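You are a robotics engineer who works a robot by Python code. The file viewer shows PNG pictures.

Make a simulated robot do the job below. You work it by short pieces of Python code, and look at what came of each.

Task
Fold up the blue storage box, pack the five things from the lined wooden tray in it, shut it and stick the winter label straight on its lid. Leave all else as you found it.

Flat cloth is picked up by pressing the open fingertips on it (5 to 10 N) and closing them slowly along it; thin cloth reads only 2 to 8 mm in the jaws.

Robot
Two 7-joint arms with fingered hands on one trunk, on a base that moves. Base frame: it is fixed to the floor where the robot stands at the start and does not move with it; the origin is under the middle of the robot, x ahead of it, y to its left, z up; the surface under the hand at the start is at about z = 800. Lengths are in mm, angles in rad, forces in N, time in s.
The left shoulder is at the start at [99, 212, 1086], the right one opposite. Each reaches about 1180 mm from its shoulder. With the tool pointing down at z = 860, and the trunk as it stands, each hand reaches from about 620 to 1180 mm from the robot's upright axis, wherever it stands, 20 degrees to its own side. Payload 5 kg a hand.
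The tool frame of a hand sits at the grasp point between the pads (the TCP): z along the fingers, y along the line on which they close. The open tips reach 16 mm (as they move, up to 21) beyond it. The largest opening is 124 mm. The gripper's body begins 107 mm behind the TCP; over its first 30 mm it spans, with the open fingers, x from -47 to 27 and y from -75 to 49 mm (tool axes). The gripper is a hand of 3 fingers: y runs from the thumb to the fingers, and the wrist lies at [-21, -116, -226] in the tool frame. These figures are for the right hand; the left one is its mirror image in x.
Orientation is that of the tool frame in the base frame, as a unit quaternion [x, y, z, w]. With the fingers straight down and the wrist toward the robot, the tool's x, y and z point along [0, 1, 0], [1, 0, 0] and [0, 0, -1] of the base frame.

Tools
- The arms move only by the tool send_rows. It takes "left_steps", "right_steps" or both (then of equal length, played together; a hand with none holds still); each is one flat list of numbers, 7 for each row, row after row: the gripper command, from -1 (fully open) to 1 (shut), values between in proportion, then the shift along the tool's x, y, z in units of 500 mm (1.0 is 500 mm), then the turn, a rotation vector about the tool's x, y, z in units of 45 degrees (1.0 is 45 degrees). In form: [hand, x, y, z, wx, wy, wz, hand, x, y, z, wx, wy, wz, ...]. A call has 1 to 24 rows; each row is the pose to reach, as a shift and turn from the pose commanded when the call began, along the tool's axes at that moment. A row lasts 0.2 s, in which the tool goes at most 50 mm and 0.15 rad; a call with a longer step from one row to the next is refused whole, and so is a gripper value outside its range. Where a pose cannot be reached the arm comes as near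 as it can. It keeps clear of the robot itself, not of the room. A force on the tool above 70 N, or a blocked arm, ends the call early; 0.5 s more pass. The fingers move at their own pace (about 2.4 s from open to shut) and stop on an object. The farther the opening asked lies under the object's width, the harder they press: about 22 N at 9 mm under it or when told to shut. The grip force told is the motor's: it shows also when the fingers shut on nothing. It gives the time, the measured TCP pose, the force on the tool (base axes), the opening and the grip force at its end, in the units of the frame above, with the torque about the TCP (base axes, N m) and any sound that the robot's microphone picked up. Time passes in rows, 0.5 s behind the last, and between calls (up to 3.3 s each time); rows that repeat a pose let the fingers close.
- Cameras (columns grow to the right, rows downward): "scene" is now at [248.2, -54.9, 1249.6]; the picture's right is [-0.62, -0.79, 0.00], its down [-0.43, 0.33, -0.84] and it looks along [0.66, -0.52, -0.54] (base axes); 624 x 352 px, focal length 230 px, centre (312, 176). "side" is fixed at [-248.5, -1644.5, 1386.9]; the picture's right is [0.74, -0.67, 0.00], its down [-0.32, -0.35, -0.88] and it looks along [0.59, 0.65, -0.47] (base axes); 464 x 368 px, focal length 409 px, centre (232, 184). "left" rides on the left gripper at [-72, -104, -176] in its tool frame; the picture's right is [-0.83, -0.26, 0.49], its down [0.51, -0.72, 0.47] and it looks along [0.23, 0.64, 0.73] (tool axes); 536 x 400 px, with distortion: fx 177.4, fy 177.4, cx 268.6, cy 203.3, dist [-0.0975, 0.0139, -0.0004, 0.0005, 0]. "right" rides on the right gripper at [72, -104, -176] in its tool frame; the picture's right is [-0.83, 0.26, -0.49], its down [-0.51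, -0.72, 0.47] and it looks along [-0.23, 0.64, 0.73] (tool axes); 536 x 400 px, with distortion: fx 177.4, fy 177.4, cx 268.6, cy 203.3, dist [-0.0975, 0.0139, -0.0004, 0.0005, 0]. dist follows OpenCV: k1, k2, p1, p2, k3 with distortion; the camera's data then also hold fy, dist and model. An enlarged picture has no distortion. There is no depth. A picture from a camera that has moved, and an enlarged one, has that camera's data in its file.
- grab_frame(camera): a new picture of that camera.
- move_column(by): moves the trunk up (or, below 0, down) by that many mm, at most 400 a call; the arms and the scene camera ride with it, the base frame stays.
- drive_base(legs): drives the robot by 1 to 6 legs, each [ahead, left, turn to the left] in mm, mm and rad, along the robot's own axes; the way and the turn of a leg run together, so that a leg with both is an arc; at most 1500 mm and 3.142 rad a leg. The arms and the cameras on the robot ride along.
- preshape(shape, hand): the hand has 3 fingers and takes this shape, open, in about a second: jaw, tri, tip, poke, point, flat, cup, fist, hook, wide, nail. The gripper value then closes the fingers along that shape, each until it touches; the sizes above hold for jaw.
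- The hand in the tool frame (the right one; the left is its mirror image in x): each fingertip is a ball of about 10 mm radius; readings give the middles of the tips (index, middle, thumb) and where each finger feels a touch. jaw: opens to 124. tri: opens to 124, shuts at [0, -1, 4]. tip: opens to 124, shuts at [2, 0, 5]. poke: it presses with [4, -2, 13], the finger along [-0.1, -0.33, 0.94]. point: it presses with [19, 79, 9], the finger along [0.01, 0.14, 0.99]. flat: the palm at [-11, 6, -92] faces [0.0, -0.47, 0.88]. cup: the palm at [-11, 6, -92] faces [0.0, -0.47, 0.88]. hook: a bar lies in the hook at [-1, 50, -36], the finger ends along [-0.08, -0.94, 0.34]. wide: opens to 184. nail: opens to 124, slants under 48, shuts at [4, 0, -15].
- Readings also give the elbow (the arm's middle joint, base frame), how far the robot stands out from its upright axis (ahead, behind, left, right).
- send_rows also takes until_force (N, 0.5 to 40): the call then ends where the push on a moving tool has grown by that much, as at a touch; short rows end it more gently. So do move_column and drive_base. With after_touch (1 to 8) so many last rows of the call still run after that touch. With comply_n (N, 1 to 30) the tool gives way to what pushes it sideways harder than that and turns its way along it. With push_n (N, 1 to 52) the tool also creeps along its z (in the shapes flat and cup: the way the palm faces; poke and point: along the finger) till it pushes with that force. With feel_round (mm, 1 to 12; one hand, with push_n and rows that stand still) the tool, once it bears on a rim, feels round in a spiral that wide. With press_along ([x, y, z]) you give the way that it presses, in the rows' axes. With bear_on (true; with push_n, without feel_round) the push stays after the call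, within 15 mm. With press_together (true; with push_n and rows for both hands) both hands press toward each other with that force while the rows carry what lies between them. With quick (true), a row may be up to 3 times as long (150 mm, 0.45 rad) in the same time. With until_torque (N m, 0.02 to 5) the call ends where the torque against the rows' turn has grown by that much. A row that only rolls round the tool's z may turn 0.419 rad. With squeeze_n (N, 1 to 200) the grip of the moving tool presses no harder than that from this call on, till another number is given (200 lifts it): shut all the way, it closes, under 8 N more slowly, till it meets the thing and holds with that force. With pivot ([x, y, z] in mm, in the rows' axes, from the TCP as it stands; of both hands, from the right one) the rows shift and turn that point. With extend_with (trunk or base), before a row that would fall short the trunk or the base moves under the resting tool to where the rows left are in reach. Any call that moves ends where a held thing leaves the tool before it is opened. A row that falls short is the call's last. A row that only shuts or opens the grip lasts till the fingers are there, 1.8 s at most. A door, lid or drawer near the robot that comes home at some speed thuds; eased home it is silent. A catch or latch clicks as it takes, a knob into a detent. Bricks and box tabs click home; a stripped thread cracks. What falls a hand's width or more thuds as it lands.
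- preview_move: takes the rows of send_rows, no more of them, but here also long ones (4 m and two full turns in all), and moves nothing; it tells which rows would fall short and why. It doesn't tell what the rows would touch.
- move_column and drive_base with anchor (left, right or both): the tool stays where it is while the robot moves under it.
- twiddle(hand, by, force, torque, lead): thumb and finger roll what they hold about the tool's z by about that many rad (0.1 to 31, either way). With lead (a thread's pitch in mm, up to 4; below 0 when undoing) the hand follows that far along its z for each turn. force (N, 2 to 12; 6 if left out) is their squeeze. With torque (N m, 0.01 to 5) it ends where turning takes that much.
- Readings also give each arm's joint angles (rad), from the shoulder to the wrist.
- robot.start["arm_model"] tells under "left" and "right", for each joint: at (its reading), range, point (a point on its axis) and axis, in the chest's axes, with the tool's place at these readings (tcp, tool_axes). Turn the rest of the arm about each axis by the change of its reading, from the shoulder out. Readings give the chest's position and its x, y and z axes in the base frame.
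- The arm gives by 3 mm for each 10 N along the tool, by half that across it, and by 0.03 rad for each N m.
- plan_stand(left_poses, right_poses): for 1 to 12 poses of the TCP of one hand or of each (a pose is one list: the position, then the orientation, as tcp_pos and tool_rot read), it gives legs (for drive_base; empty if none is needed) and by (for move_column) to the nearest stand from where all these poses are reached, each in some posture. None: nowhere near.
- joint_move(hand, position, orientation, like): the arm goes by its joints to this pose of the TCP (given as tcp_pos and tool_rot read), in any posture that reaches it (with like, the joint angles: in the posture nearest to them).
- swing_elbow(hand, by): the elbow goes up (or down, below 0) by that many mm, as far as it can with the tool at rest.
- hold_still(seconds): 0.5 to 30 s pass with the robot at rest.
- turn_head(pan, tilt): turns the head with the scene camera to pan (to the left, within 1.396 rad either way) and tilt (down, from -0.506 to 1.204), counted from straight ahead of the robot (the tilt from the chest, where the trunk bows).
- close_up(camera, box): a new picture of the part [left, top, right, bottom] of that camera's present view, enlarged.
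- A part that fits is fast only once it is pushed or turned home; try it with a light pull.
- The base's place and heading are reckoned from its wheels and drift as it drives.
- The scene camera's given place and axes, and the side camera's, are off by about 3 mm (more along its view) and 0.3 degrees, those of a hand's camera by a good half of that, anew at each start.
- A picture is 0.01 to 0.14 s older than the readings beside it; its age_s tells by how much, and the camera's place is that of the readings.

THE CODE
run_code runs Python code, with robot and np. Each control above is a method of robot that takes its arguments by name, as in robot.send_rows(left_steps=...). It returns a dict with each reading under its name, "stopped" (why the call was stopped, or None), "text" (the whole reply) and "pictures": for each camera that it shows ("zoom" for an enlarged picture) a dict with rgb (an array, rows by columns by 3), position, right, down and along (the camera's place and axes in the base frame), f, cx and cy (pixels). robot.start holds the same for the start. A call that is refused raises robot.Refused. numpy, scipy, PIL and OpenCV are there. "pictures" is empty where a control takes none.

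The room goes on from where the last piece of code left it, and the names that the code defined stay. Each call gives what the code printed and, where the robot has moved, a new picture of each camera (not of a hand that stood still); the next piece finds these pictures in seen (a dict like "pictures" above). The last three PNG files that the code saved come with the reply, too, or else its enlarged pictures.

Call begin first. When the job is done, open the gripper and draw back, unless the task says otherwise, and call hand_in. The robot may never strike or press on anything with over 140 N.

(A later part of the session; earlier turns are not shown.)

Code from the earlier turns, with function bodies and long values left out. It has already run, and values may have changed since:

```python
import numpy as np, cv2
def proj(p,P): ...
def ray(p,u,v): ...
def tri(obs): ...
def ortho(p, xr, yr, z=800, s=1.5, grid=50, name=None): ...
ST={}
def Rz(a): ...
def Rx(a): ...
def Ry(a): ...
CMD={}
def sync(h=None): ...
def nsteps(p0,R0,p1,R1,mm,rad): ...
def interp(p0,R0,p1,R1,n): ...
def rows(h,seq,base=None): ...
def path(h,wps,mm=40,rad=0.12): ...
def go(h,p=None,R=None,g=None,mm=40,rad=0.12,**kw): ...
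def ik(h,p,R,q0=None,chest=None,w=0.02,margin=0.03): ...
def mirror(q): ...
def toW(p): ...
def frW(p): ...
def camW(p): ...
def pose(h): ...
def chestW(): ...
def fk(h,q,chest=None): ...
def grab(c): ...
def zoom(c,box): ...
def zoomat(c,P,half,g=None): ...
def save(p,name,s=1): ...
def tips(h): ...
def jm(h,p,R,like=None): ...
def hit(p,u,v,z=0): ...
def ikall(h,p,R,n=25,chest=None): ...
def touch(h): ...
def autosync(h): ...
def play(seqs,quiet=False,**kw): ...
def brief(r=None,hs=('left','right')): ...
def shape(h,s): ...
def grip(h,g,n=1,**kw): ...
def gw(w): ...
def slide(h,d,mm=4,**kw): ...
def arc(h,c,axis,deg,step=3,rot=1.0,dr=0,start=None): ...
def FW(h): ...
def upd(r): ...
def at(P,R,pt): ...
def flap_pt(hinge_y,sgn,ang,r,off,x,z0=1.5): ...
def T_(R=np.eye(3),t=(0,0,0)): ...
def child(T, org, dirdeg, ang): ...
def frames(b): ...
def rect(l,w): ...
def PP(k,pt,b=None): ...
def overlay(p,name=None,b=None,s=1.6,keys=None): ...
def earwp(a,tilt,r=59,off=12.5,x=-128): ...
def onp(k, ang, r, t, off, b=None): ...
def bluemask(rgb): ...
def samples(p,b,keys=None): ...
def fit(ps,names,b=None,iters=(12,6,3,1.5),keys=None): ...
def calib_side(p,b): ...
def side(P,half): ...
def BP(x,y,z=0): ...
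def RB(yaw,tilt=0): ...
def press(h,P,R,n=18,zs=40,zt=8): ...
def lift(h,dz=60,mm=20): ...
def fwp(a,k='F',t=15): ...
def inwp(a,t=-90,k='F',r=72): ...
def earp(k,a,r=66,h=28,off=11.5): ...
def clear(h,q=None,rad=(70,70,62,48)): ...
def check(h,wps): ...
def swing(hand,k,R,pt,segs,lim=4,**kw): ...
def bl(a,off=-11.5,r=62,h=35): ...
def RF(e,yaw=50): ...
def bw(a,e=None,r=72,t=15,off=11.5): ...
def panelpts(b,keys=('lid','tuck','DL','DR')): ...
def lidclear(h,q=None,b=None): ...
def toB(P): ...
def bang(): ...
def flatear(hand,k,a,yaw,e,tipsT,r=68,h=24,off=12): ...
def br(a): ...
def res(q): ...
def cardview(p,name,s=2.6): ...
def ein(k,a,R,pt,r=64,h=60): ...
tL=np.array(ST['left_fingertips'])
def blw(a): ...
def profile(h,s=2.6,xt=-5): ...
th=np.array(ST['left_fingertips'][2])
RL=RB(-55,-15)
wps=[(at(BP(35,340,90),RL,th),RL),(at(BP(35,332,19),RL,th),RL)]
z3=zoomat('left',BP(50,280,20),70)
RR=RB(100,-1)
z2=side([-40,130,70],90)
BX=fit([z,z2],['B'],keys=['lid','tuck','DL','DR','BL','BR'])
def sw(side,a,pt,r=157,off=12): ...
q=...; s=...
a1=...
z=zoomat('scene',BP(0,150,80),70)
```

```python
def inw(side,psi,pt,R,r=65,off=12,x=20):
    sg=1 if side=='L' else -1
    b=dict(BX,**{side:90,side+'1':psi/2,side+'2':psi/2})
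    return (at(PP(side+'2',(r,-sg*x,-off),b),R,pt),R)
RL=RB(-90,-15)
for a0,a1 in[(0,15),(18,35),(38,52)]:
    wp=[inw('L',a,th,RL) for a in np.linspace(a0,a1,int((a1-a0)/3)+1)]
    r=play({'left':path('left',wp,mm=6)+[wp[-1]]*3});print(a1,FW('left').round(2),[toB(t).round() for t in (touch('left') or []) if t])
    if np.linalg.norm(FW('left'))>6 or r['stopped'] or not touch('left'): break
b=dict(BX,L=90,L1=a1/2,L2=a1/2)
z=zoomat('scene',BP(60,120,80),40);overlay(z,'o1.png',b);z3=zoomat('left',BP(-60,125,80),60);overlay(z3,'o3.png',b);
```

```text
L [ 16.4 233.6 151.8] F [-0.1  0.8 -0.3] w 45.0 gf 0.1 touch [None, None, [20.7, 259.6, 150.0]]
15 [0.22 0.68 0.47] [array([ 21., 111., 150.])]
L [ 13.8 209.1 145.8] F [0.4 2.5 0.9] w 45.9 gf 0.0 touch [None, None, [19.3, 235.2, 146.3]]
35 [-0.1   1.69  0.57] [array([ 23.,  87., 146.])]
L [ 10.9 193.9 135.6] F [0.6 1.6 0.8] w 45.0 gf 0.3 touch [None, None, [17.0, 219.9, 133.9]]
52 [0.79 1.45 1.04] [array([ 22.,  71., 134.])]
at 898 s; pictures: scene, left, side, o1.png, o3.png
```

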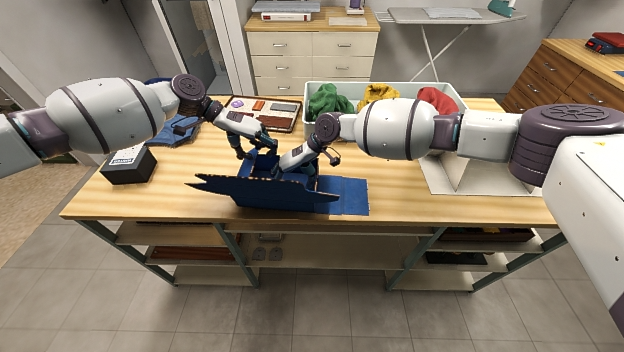

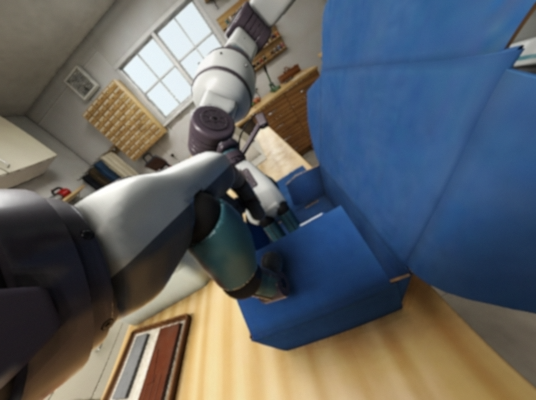

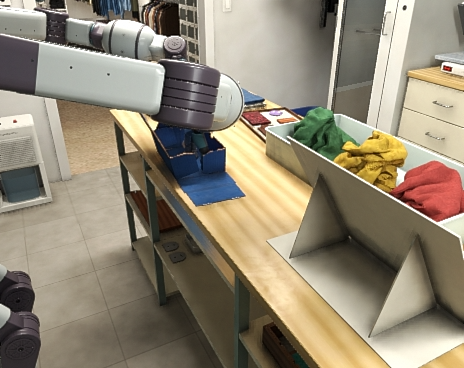

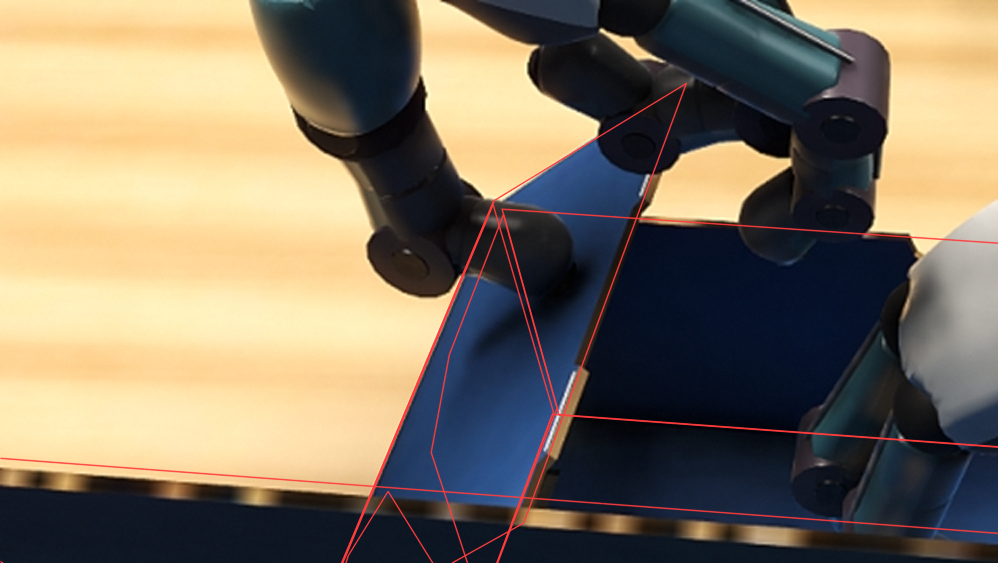

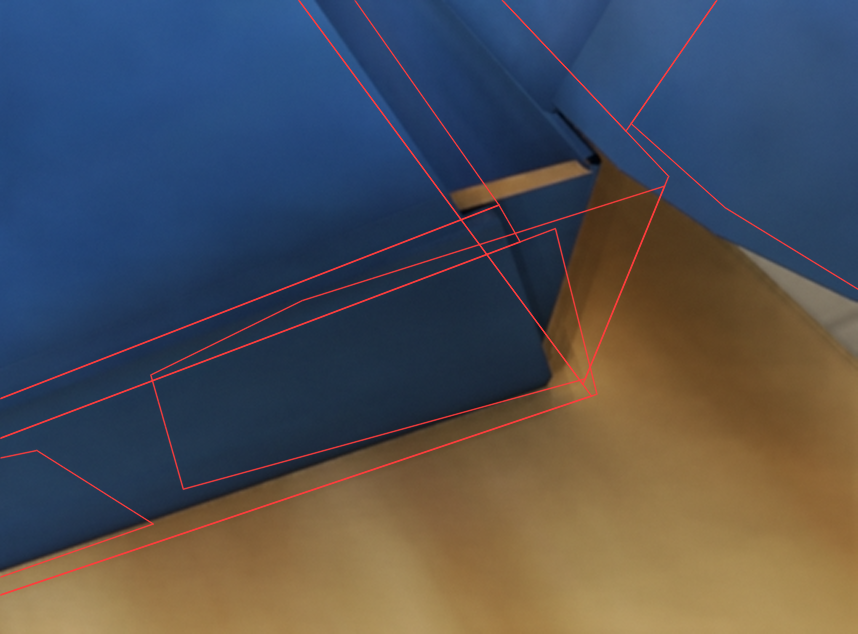

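```python
wp=[inw('L',a,th,RL) for a in range(48,-1,-4)]+[sw('L',a,th) for a in range(88,50,-3)]
play({'left':path('left',wp,mm=12)});sync('left');p,R=CMD['left']
play({'left':path('left',[(p+[0,40,10],None),(BP(20,330,200),RB(-90))],mm=20)})
z=zoomat('scene',BP(0,150,80),80);z3=zoomat('left',BP(0,150,80),110)
BX=fit([z],['L','L1','L2'],dict(BX,L=58,L1=8,L2=8),keys=['L','L1','L2'])
overlay(z,'o1.png');overlay(z3,'o3.png');
```

```text
L [ 30.8 342.8 109.6] F [-0.3  0.5  1.4] w 44.8 gf 0.0 touch None
L [ 49.  477.3 201.3] F [-0.3 -0.3  0.3] w 45.0 gf 0.0 touch None
{'L': 58.7, 'L1': -32.6, 'L2': 42.4} inliers 0.82
at 906 s; pictures: scene, left, side, o1.png, o3.png
```

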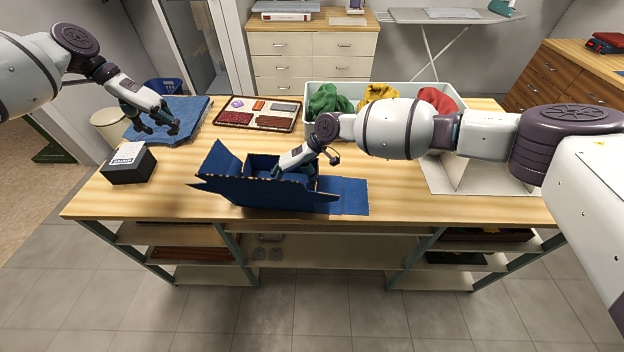

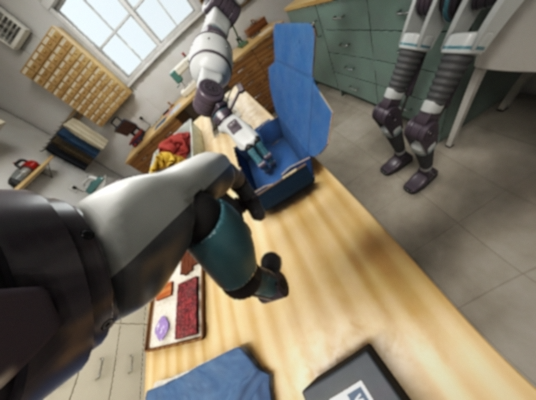

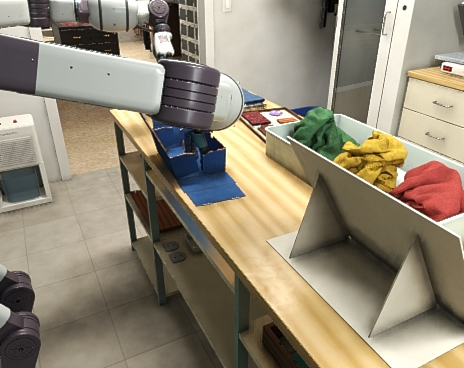

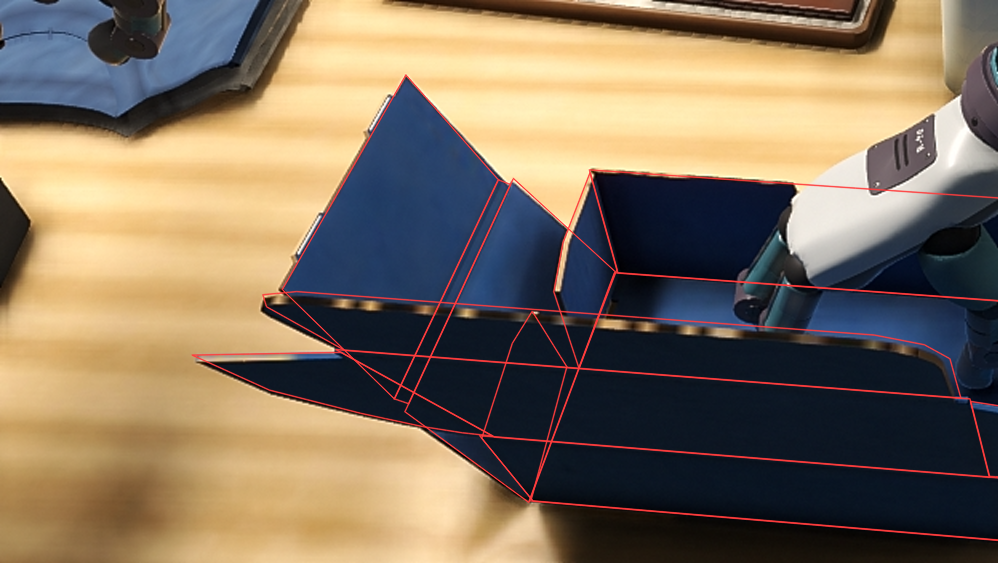

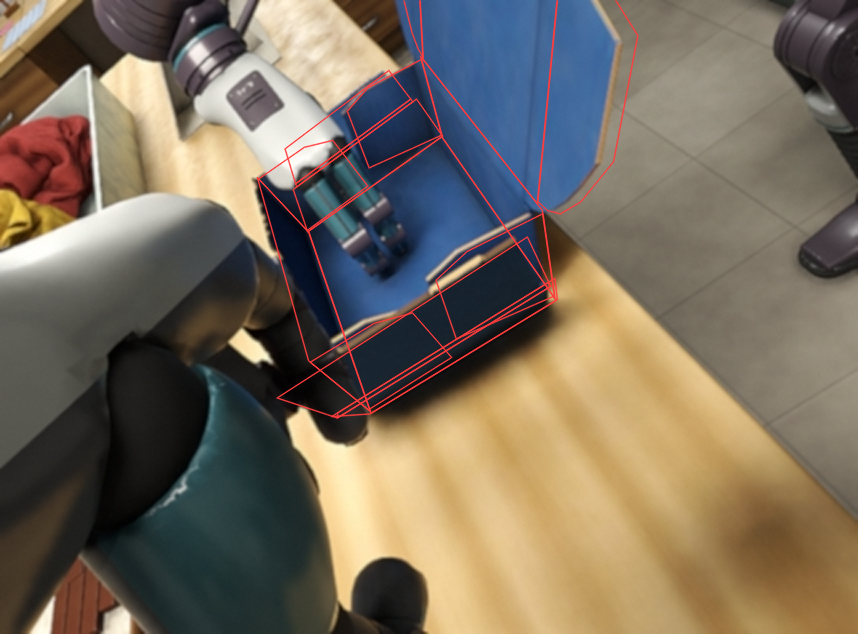

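```python
BX.update(L=56,L1=5,L2=6)
shape('left','flat')
def bwl(a,e=-5,r=62,t=-92):
    R=RB(-45,-(e+28));return (at(onp('B',a,r,t,12),R,tL[1]),R)
R2=bwl(70)[1]
wps=[(at(BP(-110,280,150),RB(-70),tL[1]),RB(-70)),(at(BP(-140,240,55),R2,tL[1]),R2),(at(BP(-135,110,55),R2,tL[1]),R2),bwl(68)]
q=np.array(ST['left_joint angles'])
for s in path('left',wps+[bwl(96)],mm=80,rad=0.3):
    q,ep,er=ik('left',s[0],s[1],q);print(q.round(2),round(ep,1),min(lidclear('left',q).values()),min(clear('left',q).values()))
```

```text
[ 1.86  1.2  -1.58  1.42  2.19 -1.33 -1.45] 0.1 175 249
[ 1.82  1.35 -1.6   1.57  2.18 -1.21 -1.4 ] 0.1 160 237
[ 1.77  1.5  -1.62  1.68  2.18 -1.1  -1.37] 0.0 169 244
[ 1.68  1.56 -1.69  1.76  2.34 -0.84 -1.45] 0.0 153 218
[ 1.59  1.59 -1.78  1.82  2.64 -0.6  -1.69] 0.0 152 169
[ 2.24  1.65 -2.54  1.91  2.83 -0.41 -1.86] 17.9 158 166
[ 2.2   1.59 -2.54  2.03  2.83 -0.26 -1.84] 20.0 114 171
[ 0.34  1.45 -0.69  2.07  2.83 -0.16 -1.89] 0.0 98 154
[ 0.59  1.42 -0.92  2.07  2.63 -0.13 -1.68] 0.0 80 142
[ 0.84  1.4  -1.12  2.04  2.5  -0.14 -1.5 ] 0.0 50 129
at 907 s; pictures: scene, left, side
```

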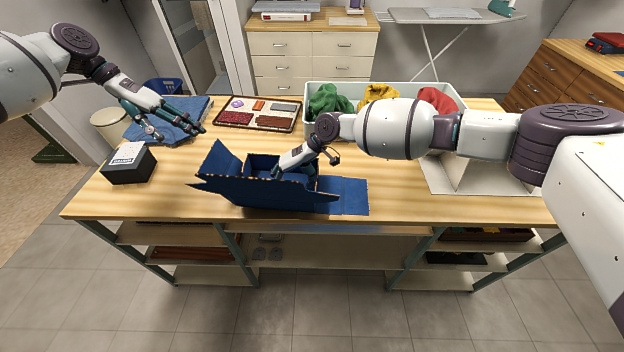

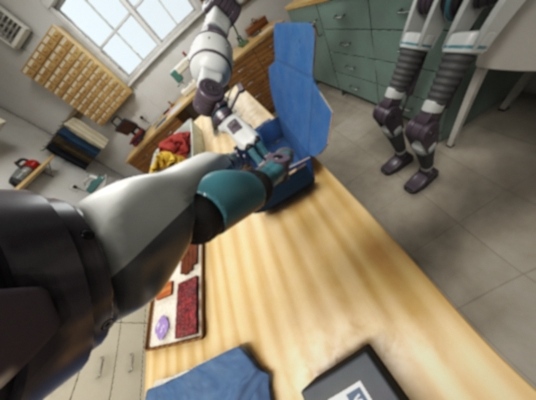

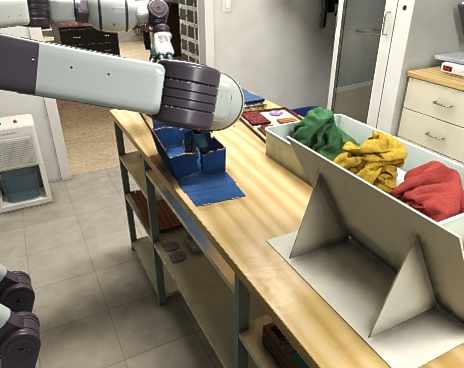

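```python
def bwl(a,e=-20,r=58,t=-92):
    R=RB(-45,-(e+28));return (at(onp('B',a,r,t,12),R,tL[1]),R)
R2=bwl(70)[1]
wps=[(at(BP(-110,290,150),RB(-70),tL[1]),RB(-70)),(at(BP(-140,240,50),R2,tL[1]),R2),(at(BP(-130,110,50),R2,tL[1]),R2),bwl(68)]
q=np.array(ST['left_joint angles']);m=[]
for s in path('left',wps+[bwl(96)],mm=60,rad=0.2):
    q,ep,er=ik('left',s[0],s[1],q);m.append((round(ep),min(lidclear('left',q).values()),min(clear('left',q).values())))
print(m)
play({'left':path('left',wps,mm=25)})
for a0,a1 in[(70,88),(90,94),(96,99)]:
    wp=[bwl(a) for a in np.linspace(a0,a1,int((a1-a0)/2)+1)]
    r=play({'left':path('left',wp,mm=6)+[wp[-1]]*3});print(a1,FW('left').round(2),[toB(t).round() for t in (touch('left') or []) if t])
    if np.linalg.norm(FW('left'))>3.5: break
play({'left':path('left',[bwl(80),bwl(68)],mm=6)})
z=zoomat('scene',[-40,150,0],150);z2=side([-40,130,70],90)
BX=fit([z],['x','y','yaw'],dict(BX,B=90),keys=['R','R2','F'])
BX=fit([z,z2],['B','lid'],keys=['lid','tuck','DL','DR','BL','BR'])
overlay(z,'o1.png');overlay(z2,'o2.png');
```

```text
[(0, 184, 255), (0, 169, 241), (0, 167, 237), (0, 179, 244), (0, 155, 237), (0, 143, 204), (0, 144, 185), (0, 111, 186), (0, 85, 188), (0, 71, 189), (0, 57, 183), (0, 28, 179)]
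L [-201.9  351.6    9.1] F [ 0.4 -0.   0.6] w 0.0 gf 0.0 touch None
L [-188.   348.3   17.9] F [-0.3  0.5 -0.4] w 0.0 gf 0.0 touch [None, [-88.3, 251.8, 58.9], None]
88 [-0.24  0.12  0.02] [array([-86.,  89.,  59.])]
L [-181.5  347.7   19.9] F [ 0.2 -0.5  1. ] w 0.0 gf 0.0 touch None
94 [-0.36  0.29 -0.21] []
L [-175.8  344.7   18.3] F [-4.   0.6 -0.6] w 0.0 gf 0.1 touch [None, [-79.3, 247.6, 60.0], None]
99 [-3.22  1.27 -0.58] [array([-77.,  86.,  60.])]
L [-203.9  347.9    8.8] F [-1.6  0.7  0.1] w 0.0 gf 0.1 touch None
{'x': -14.2, 'y': 151.7, 'yaw': -7.6} inliers 0.80
{'B': 93.6, 'lid': -18.6} inliers 0.38
at 920 s; pictures: scene, left, side, o1.png, o2.png
```

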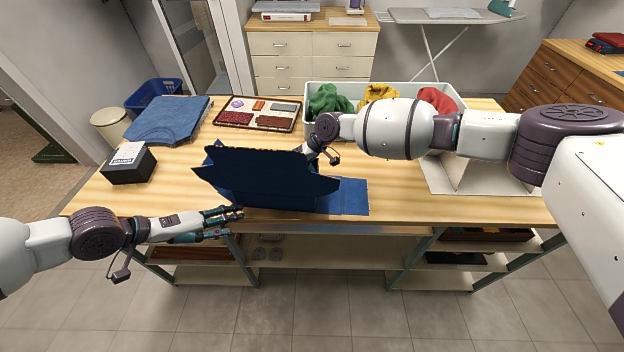

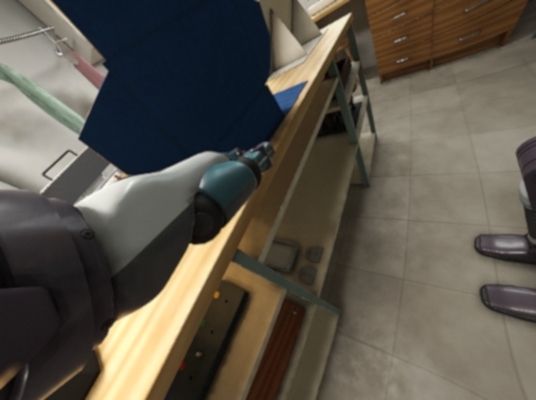

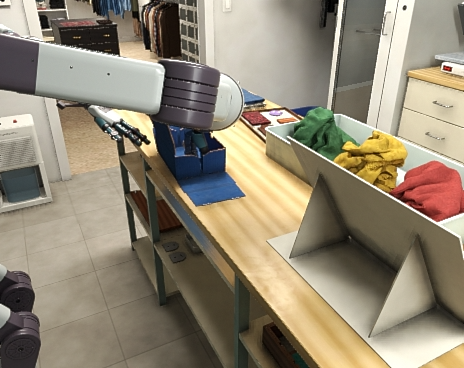

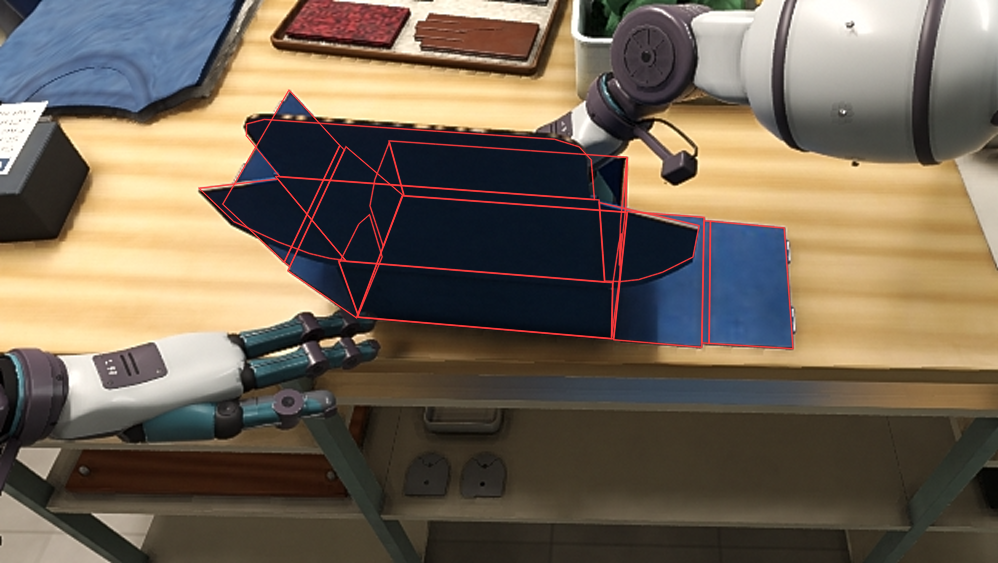

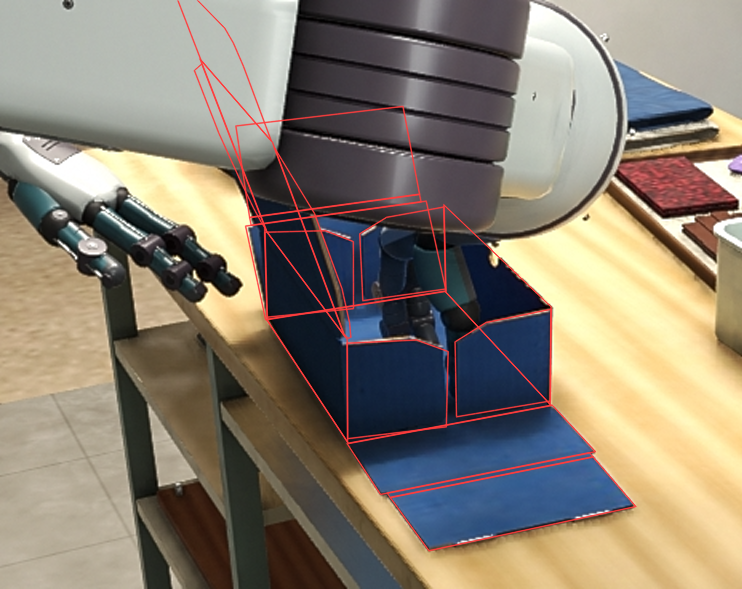

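```python
BX.update(B=92,lid=-17)
play({'left':path('left',[wps[2],wps[1],wps[0],(BP(10,340,220),RB(-90))],mm=25)})
shape('left','jaw')
def ballpos(th_,psi,r=62,off=11.5):
    t=np.radians(th_);a=np.radians(th_+psi/2);c=np.radians(th_+psi)
    d=lambda x:np.array([-np.cos(x),np.sin(x)])
    return np.array([0,1.8])+85*d(t)+7*d(a)+r*d(c)+off*np.array([-np.sin(c),-np.cos(c)])
def rollpose(side,F,tilt=None,w=None,Tz=None,gap=0,x=8):
    sg=1 if side=='L' else -1
    if Tz is not None:
        Tt=np.array([-12.5-gap,Tz]);dd=F-Tt;tilt=-np.degrees(np.arctan2(dd[1],dd[0]));w=np.linalg.norm(dd)-19.5
    R=RB(-90*sg,tilt);pt=np.array([0,w/2+9.7,4.7])
    return (at(BP(x,sg*(127.5-F[0]),F[1]),R,pt),R,gw(w))
def roll(side,s):
    # s<0: raising the outer wall; s>=0: inner panel angle
    if s<15: 
        th_=90+(s-15);return rollpose(side,ballpos(th_,15,66),-30,124)
    if s<=60: return rollpose(side,ballpos(90,s,np.interp(s,[15,60],[66,62])),-30,124 if s<35 else 100)
    F=ballpos(90,s,np.interp(s,[60,135,180],[62,60,58]))
    return rollpose(side,F,Tz=np.interp(s,[60,95,135,180],[76,62,42,30]),gap=np.interp(s,[60,95],[22,0]))
for s in(-30,0,15,40,60,70,80,95,110,125,140,155,168,180):
    p,R,g=roll('L',s);print(s,toB(p).round(),round((1-g)*62),round(np.degrees(np.arcsin(R[2,1]))))
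q=np.array(ST['left_joint angles'])
for s in(-30,0,40,95,140,180):
    p,R,g=roll('L',s);q,ep,er=ik('left',p,R,q);print(q.round(2),round(ep,1),lidclear('left',q),min(clear('left',q).values()))
```

```text
L [ 40.7 488.2 220. ] F [ 0.3 -0.5  0.4] w 0.0 gf 0.1 touch None
-30 [  8. 299.  87.] 124 30
0 [  8. 226. 125.] 124 30
15 [  8. 185. 129.] 124 30
40 [  8. 147. 124.] 100 30
60 [  8. 130. 108.] 100 30
70 [  8. 115. 102.] 81 31
80 [  8. 109.  95.] 77 29
95 [  8. 102.  84.] 68 24
110 [  8. 102.  72.] 64 18
125 [  8. 104.  61.] 57 13
140 [  8. 108.  50.] 48 9
155 [  8. 113.  43.] 35 3
168 [  8. 118.  38.] 23 -1
180 [  8. 124.  34.] 12 -2
[ 1.58  0.93 -1.47  0.91  2.67 -1.55 -1.9 ] 0.3 {'upper': 315, 'fore': 224, 'wrist': 302, 'palm': 157, 'cam': 264} 72
[ 1.61  0.98 -1.46  1.16  2.66 -1.39 -1.78] 0.0 {'upper': 333, 'fore': 192, 'wrist': 242, 'palm': 113, 'cam': 194} 112
[ 1.61  0.96 -1.47  1.31  2.64 -1.23 -1.71] 0.1 {'upper': 326, 'fore': 134, 'wrist': 178, 'palm': 87, 'cam': 118} 137
[ 1.62  0.92 -1.53  1.38  2.54 -1.11 -1.65] 0.0 {'upper': 311, 'fore': 86, 'wrist': 133, 'palm': 78, 'cam': 64} 157
[ 1.72  0.89 -1.67  1.45  2.29 -1.01 -1.46] 0.2 {'upper': 303, 'fore': 66, 'wrist': 114, 'palm': 71, 'cam': 40} 180
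[ 1.8   0.87 -1.77  1.48  2.11 -0.98 -1.32] 0.0 {'upper': 297, 'fore': 60, 'wrist': 109, 'palm': 67, 'cam': 30} 186
at 926 s; pictures: scene, left, side
```

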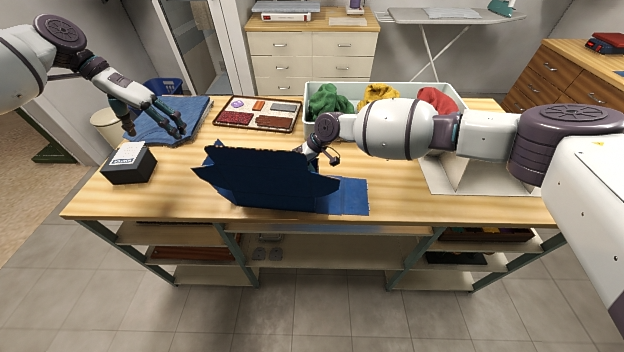

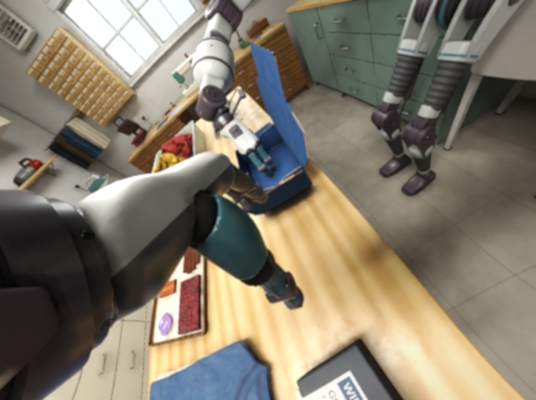

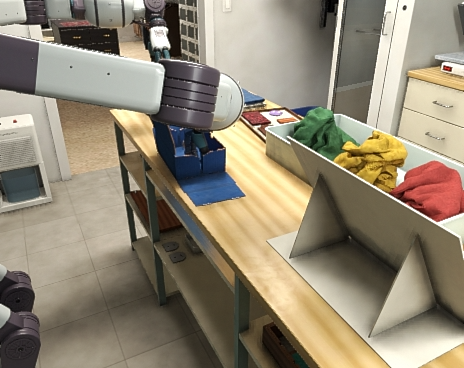

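```python
def rep(h,tag):
    print(tag,'F',FW(h).round(1),'w',ST[h+'_grip_width'],'tips',[toB(t).round().tolist() for t in tips(h)],'touch',[None if t is None else toB(t).round().tolist() for t in (touch(h) or [])])
def dorolls(h,side,ss,lim=7,mm=8):
    for s in ss:
        r=play({h:path(h,[roll(side,s)],mm=mm,rad=0.05)+[roll(side,s)]*2},quiet=True);rep(h,s)
        ex=[l for l in r['text'].split('\n') if any(k in l for k in('sound','click','heard'))]
        if ex: print(ex)
        if r['stopped']: print(r['stopped']);return False
        if np.linalg.norm(FW(h))>lim: return False
    return True
robot.send_rows(left_steps=rows('left',[CMD['left']]),squeeze_n=200)
p,R,g=roll('L',-30)
play({'left':path('left',[(p+[0,15,50],R),(p,R)],mm=20)})
dorolls('left','L',[-15,0,15,30,45,60,72,84,95])
b=dict(BX,L=90,L1=48,L2=47)
z3=zoomat('left',BP(-40,100,80),90);overlay(z3,'o3.png',b);z2=side(BP(0,100,80),35);overlay(z2,'o2.png',b);
```

```text
L [ 33.9 447.3  87.7] F [-0.3 -0.6 -1.5] w 115.3 gf 0.0 touch None
-15 F [ 0.3  0.1 -0.3] w 115.3 tips [[-1.0, 205.0, 146.0], [23.0, 203.0, 146.0], [8.0, 330.0, 75.0]] touch []
0 F [0.2 0.1 0.2] w 115.3 tips [[-1.0, 162.0, 155.0], [23.0, 161.0, 155.0], [7.0, 287.0, 85.0]] touch []
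15 F [0.3 0.3 0.3] w 116.1 tips [[0.0, 122.0, 161.0], [26.0, 121.0, 161.0], [10.0, 248.0, 91.0]] touch [[-4.0, 111.0, 160.0], None, None]
30 F [ 0.3  0.2 -0.2] w 116.6 tips [[0.0, 106.0, 155.0], [25.0, 105.0, 155.0], [9.0, 231.0, 85.0]] touch [None, [18.0, 97.0, 146.0], None]
45 F [0.2 0.7 1. ] w 97.0 tips [[1.0, 89.0, 147.0], [25.0, 88.0, 147.0], [9.0, 194.0, 89.0]] touch [[-4.0, 79.0, 141.0], [19.0, 83.0, 137.0], None]
60 F [-0.   1.   1.5] w 98.7 tips [[1.0, 77.0, 133.0], [26.0, 77.0, 133.0], [10.0, 183.0, 75.0]] touch [None, [20.0, 72.0, 124.0], None]
72 F [0.9 0.4 1.7] w 79.8 tips [[1.0, 70.0, 123.0], [26.0, 69.0, 123.0], [9.0, 158.0, 73.0]] touch [None, [19.0, 65.0, 113.0], None]
84 F [-0.3  0.3  1.5] w 74.4 tips [[-0.0, 65.0, 110.0], [23.0, 65.0, 110.0], [9.0, 149.0, 67.0]] touch [None, [22.0, 61.0, 100.0], None]
95 F [0.1 0.4 1.4] w 67.8 tips [[-0.0, 61.0, 99.0], [23.0, 63.0, 98.0], [9.0, 144.0, 64.0]] touch [None, [24.0, 59.0, 88.0], None]
at 943 s; pictures: scene, left, side, o3.png, o2.png
```

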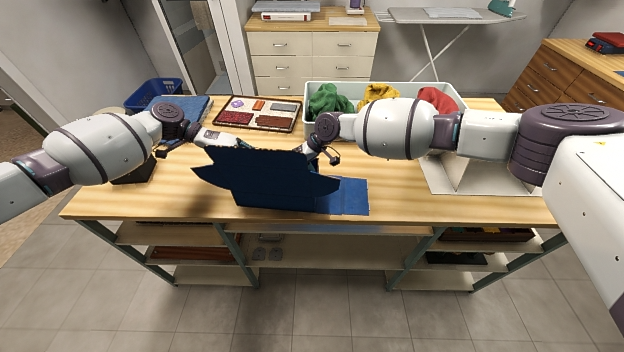

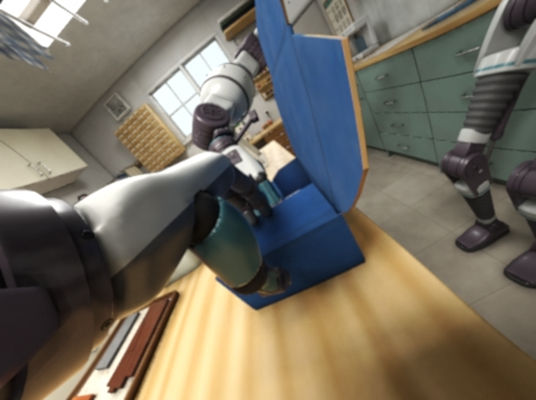

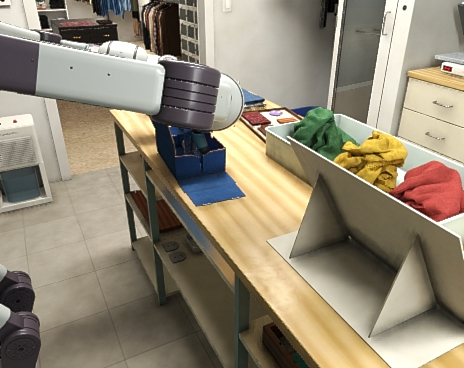

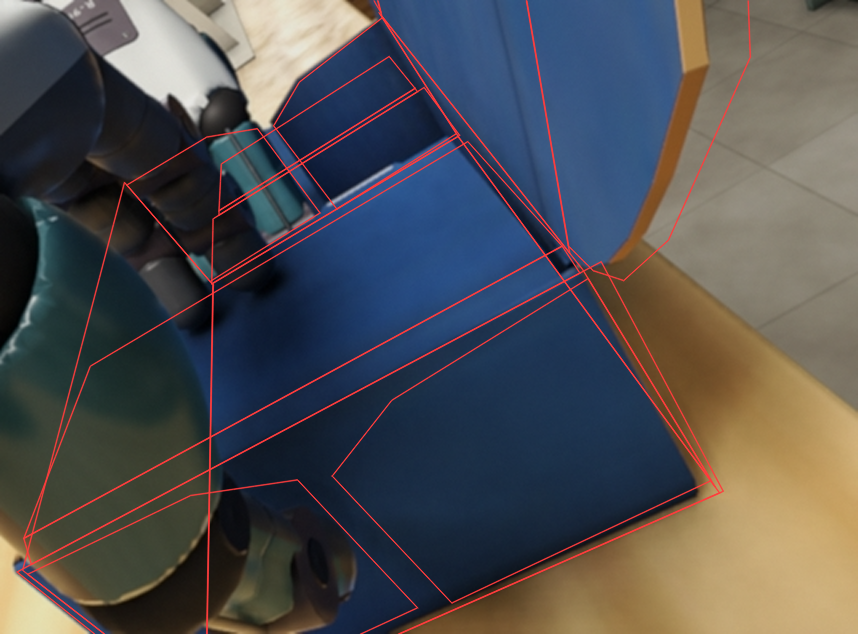

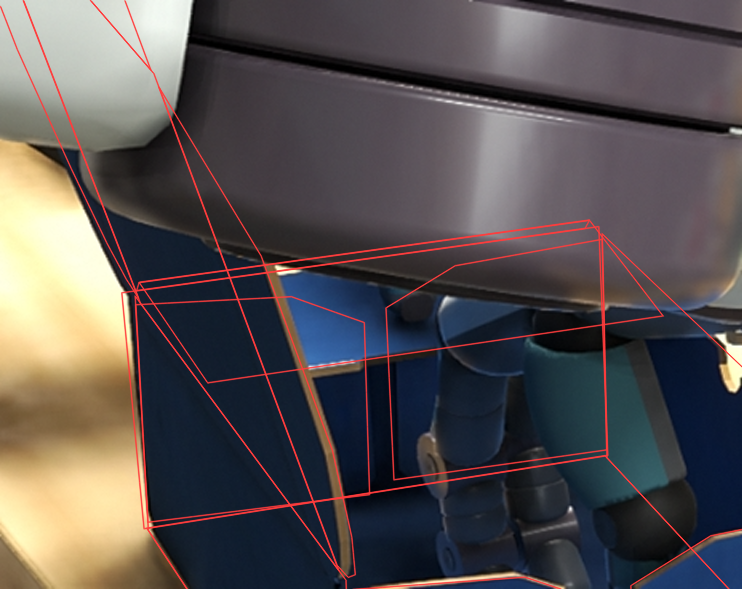

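```python
dorolls('left','L',[110,125,140,155,168])
b=dict(BX,L=90,L1=84,L2=84)
z3=zoomat('left',BP(-40,100,80),90);overlay(z3,'o3.png',b);z2=side(BP(0,100,50),35);overlay(z2,'o2.png',b);
```

```text
110 F [ 0.1 -0.2  1.5] w 63.3 tips [[-1.0, 62.0, 83.0], [24.0, 61.0, 82.0], [9.0, 142.0, 57.0]] touch [None, [26.0, 60.0, 71.0], None]
125 F [-0.2 -0.5  1.4] w 57.1 tips [[0.0, 66.0, 67.0], [25.0, 65.0, 66.0], [9.0, 141.0, 51.0]] touch [[0.0, 69.0, 59.0], [31.0, 65.0, 56.0], None]
140 F [-0.5 -1.7  1.5] w 48.5 tips [[-0.0, 72.0, 52.0], [25.0, 72.0, 51.0], [9.0, 141.0, 42.0]] touch [[0.0, 78.0, 44.0], [25.0, 79.0, 45.0], None]
155 F [-0.5 -2.3  0.8] w 44.4 tips [[1.0, 81.0, 41.0], [26.0, 81.0, 41.0], [10.0, 140.0, 41.0]] touch [[2.0, 88.0, 37.0], [27.0, 87.0, 37.0], None]
168 F [-1.2 -3.9  2.1] w 31.1 tips [[0.0, 91.0, 35.0], [25.0, 90.0, 35.0], [8.0, 134.0, 37.0]] touch [[1.0, 98.0, 32.0], [25.0, 98.0, 33.0], [8.0, 125.0, 38.0]]
at 949 s; pictures: scene, left, side, o3.png, o2.png
```

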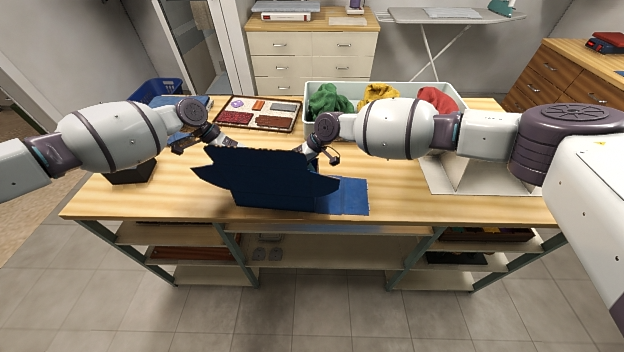

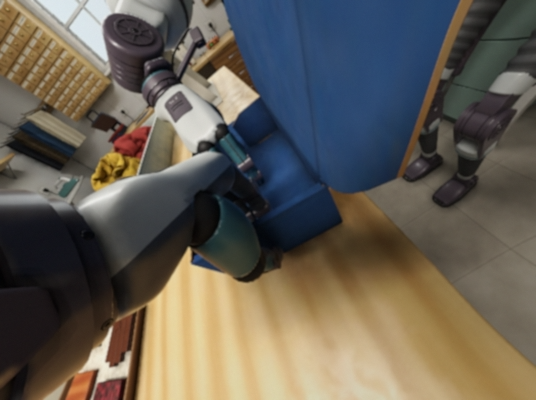

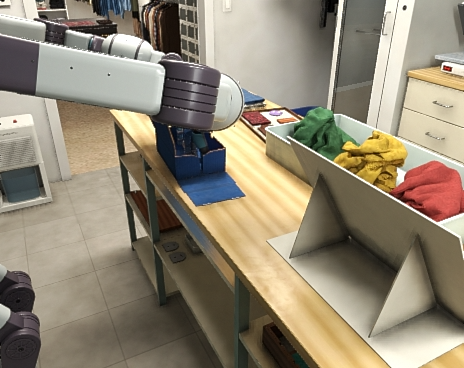

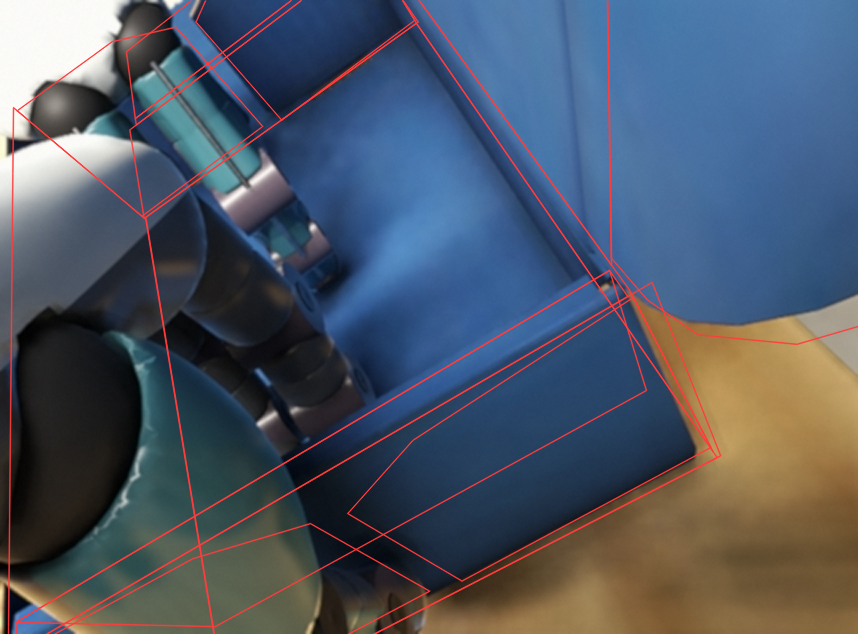

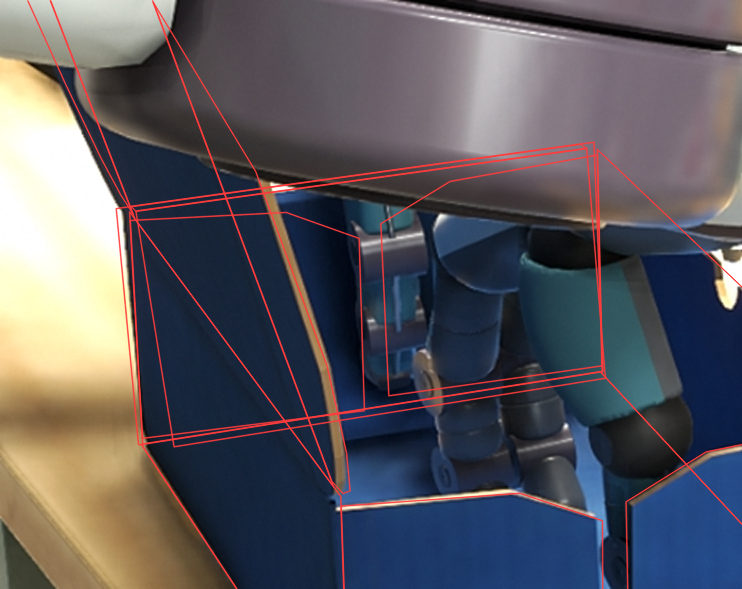

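```python
p,R,g=roll('L',180)
r=play({'left':path('left',[(p+Rz(BX['yaw'])@[0,-2,0],R,gw(18))],mm=2,rad=0.05)+[(p+Rz(BX['yaw'])@[0,-2,0],R,gw(18))]*2});rep('left','a');print(r['text'][-400:])
r=grip('left',1.0,3);rep('left','b');print(r['text'][-400:])
```

```text
L [ 12.3 267.   39.4] F [ -1.3 -10.2   7.6] w 27.8 gf 22.2 touch [[0.2, 249.7, 31.5], [25.0, 247.2, 31.9], [12.2, 273.7, 38.7]]
a F [ -3.4 -11.1   8.6] w 27.8 tips [[1.0, 93.0, 34.0], [26.0, 93.0, 34.0], [10.0, 133.0, 40.0]] touch [[1.0, 99.0, 31.0], [26.0, 100.0, 32.0], [10.0, 124.0, 39.0]]
[180.2, -1050.7, 1181.9]
left joints allow a turn about the tool's z of: [2.094, -3.665]
trunk travel left (down, up): [-471.0, 93.0]
robot x, y, heading: [-203.0, -538.1, -0.24]
stands out: [806.0, 260.0, 637.0, 496.0]
chest position: [-161.8, -550.7, 1286.8]
chest axes: [[0.8927, -0.2143, -0.3965], [0.2339, 0.9723, 0.0011], [0.3852, -0.0937, 0.9181]]
head pan, tilt: [0.002, 0.85]
stops so far: 1
L [ 12.6 267.2  39.4] F [ -2.  -10.5   7.5] w 27.9 gf 22.2 touch [[1.1, 249.8, 32.7], [24.7, 247.5, 32.8], [11.2, 273.9, 39.5]]
b F [ -2.1 -10.2   8.6] w 27.9 tips [[1.0, 94.0, 34.0], [26.0, 93.0, 34.0], [9.0, 133.0, 39.0]] touch [[2.0, 99.0, 33.0], [26.0, 100.0, 33.0], [9.0, 125.0, 39.0]]
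: [180.2, -1050.7, 1181.9]
left joints allow a turn about the tool's z of: [2.094, -3.665]
trunk travel left (down, up): [-471.0, 93.0]
robot x, y, heading: [-203.0, -538.1, -0.24]
stands out: [806.0, 260.0, 638.0, 496.0]
chest position: [-161.7, -550.7, 1286.8]
chest axes: [[0.8927, -0.2143, -0.3965], [0.2338, 0.9723, 0.001], [0.3853, -0.0937, 0.918]]
head pan, tilt: [0.002, 0.85]
stops so far: 1
at 952 s; pictures: scene, left, side
```

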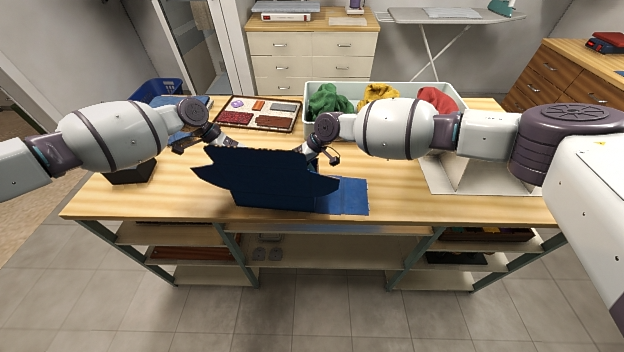

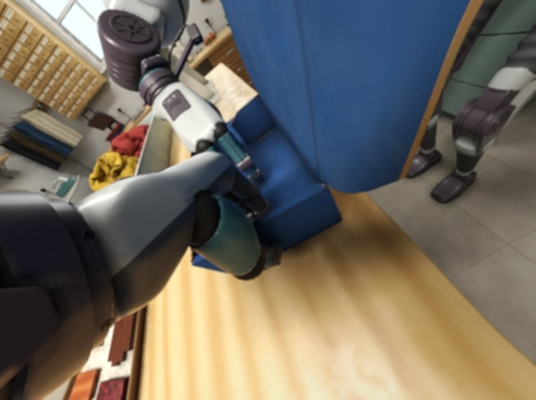

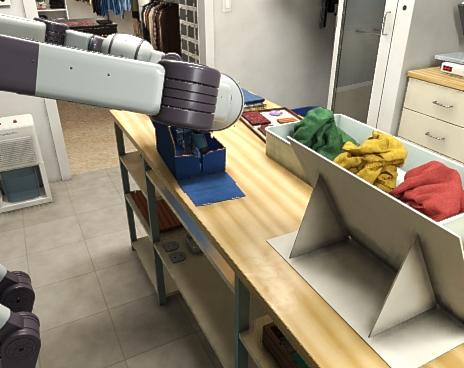

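```python
p,R=CMD['left']
play({'left':[(p+Rz(BX['yaw'])@[0,-5,3],R,gw(27))]*3});rep('left','eased')
z3=zoomat('right',BP(-20,110,40),45);save(z3,'o3.png',1.6);z2=side(BP(-20,100,40),22);save(z2,'o2.png',1.6)
z1=zoomat('left',BP(-70,118,80),35);save(z1,'o1.png',1.6)
```

```text
L [ 12.3 266.7  39.9] F [-0.1 -1.5  4.4] w 28.0 gf 0.0 touch [[0.8, 250.6, 30.2], [25.4, 247.3, 32.4], [12.5, 273.4, 38.2]]
eased F [-0.3 -2.4  4.6] w 28.0 tips [[2.0, 91.0, 34.0], [26.0, 92.0, 35.0], [10.0, 135.0, 38.0]] touch [[2.0, 100.0, 30.0], [27.0, 100.0, 32.0], [10.0, 124.0, 38.0]]
at 952 s; pictures: scene, side, o3.png, o2.png, o1.png
```

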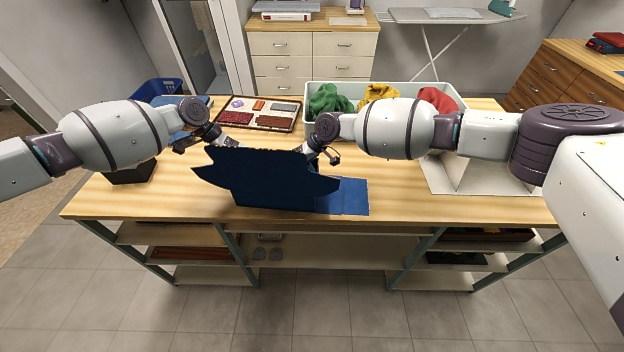

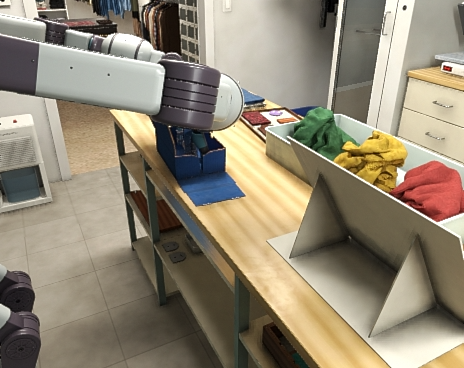

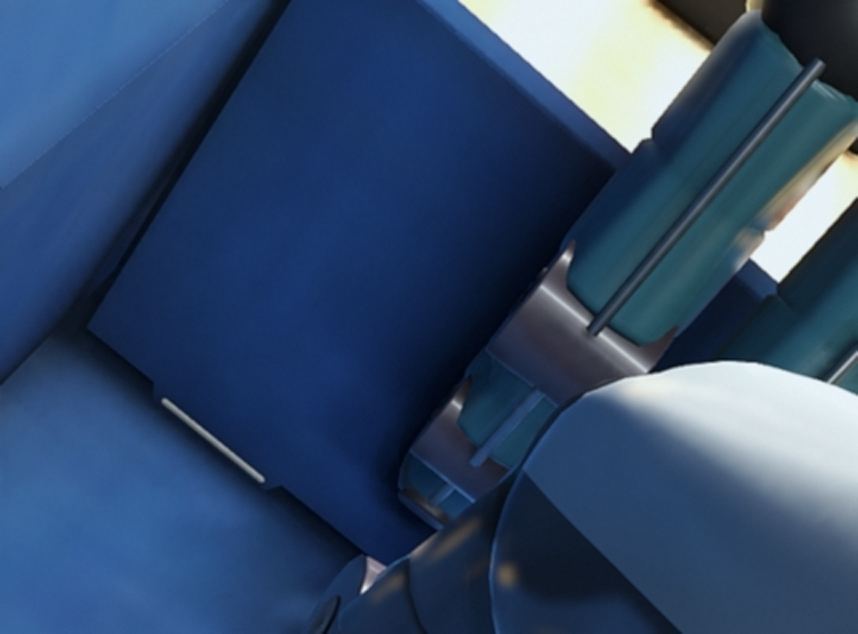

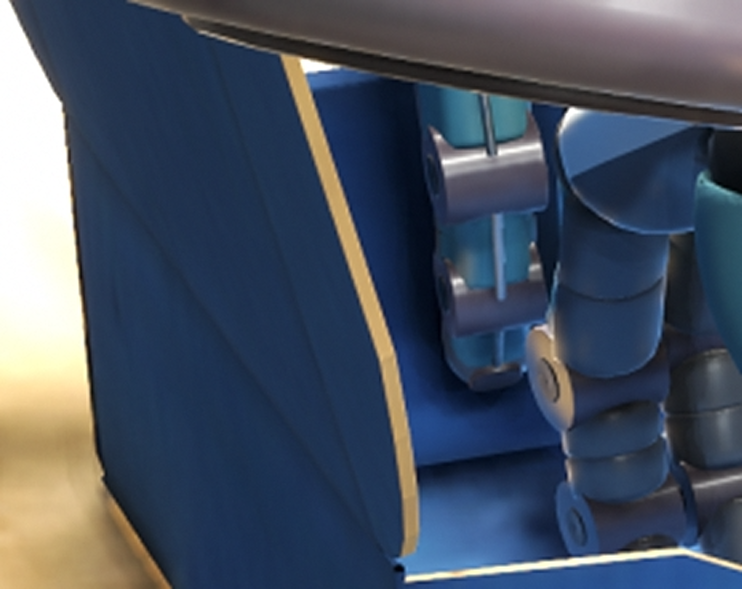

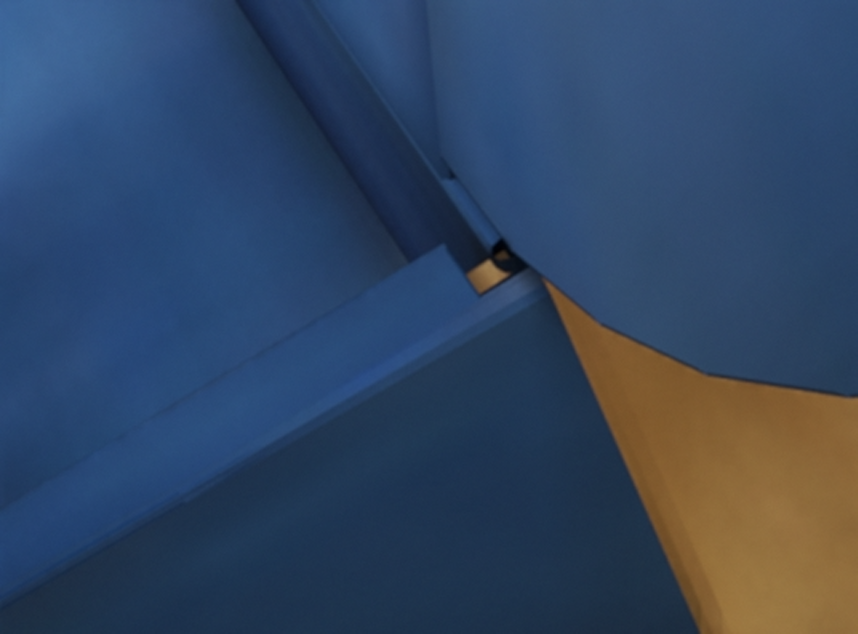

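```python
def snd(r):
    ex=[l for l in r['text'].split('\n') if any(k in l.lower() for k in('sound','click','heard','thud','crack'))]
    if ex: print('SOUND',ex)
z=zoomat('scene',[-40,150,0],150);fit([z],['x','y','yaw'],keys=['R','R2','F'])
sync('left');p,R=CMD['left']
r=grip('left',1.0,2,quiet=True);rep('left','shut');snd(r)
for i in range(1,5):
    q=(p+Rz(BX['yaw'])@[0,0.8*i,1.5*i],R@Rx(-3*i),1.0)
    r=play({'left':path('left',[q],mm=2,rad=0.03)+[q]*3},quiet=True);rep('left',i);snd(r)
    if ST['left_grip_width']<14 or r['stopped']: print(r['stopped']);break
```

```text
{'x': -14.4, 'y': 151.8, 'yaw': -7.6} inliers 0.76
shut F [-1.  -2.4  3.7] w 26.3 tips [[2.0, 94.0, 35.0], [27.0, 94.0, 35.0], [9.0, 132.0, 38.0]] touch [[2.0, 101.0, 32.0], [26.0, 101.0, 33.0], [10.0, 126.0, 38.0]]
1 F [0.2 0.  1.4] w 25.5 tips [[2.0, 96.0, 36.0], [25.0, 95.0, 36.0], [9.0, 132.0, 38.0]] touch [[0.0, 102.0, 33.0], [25.0, 103.0, 32.0], [9.0, 124.0, 38.0]]
2 F [-1.1  1.5 -3. ] w 23.8 tips [[2.0, 99.0, 36.0], [26.0, 97.0, 36.0], [9.0, 132.0, 37.0]] touch [[2.0, 105.0, 35.0], [25.0, 105.0, 35.0], [9.0, 125.0, 36.0]]
3 F [ 0.   1.3 -5.3] w 18.0 tips [[1.0, 100.0, 38.0], [25.0, 99.0, 38.0], [9.0, 131.0, 37.0]] touch [[2.0, 107.0, 37.0], [25.0, 106.0, 36.0], [9.0, 125.0, 37.0]]
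4 F [ 0.7  1.6 -6.7] w 16.8 tips [[1.0, 104.0, 39.0], [26.0, 104.0, 41.0], [10.0, 134.0, 37.0]] touch [[1.0, 111.0, 39.0], [26.0, 112.0, 39.0], [9.0, 125.0, 39.0]]
at 958 s; pictures: scene, left, side, 697_zoom.png
```

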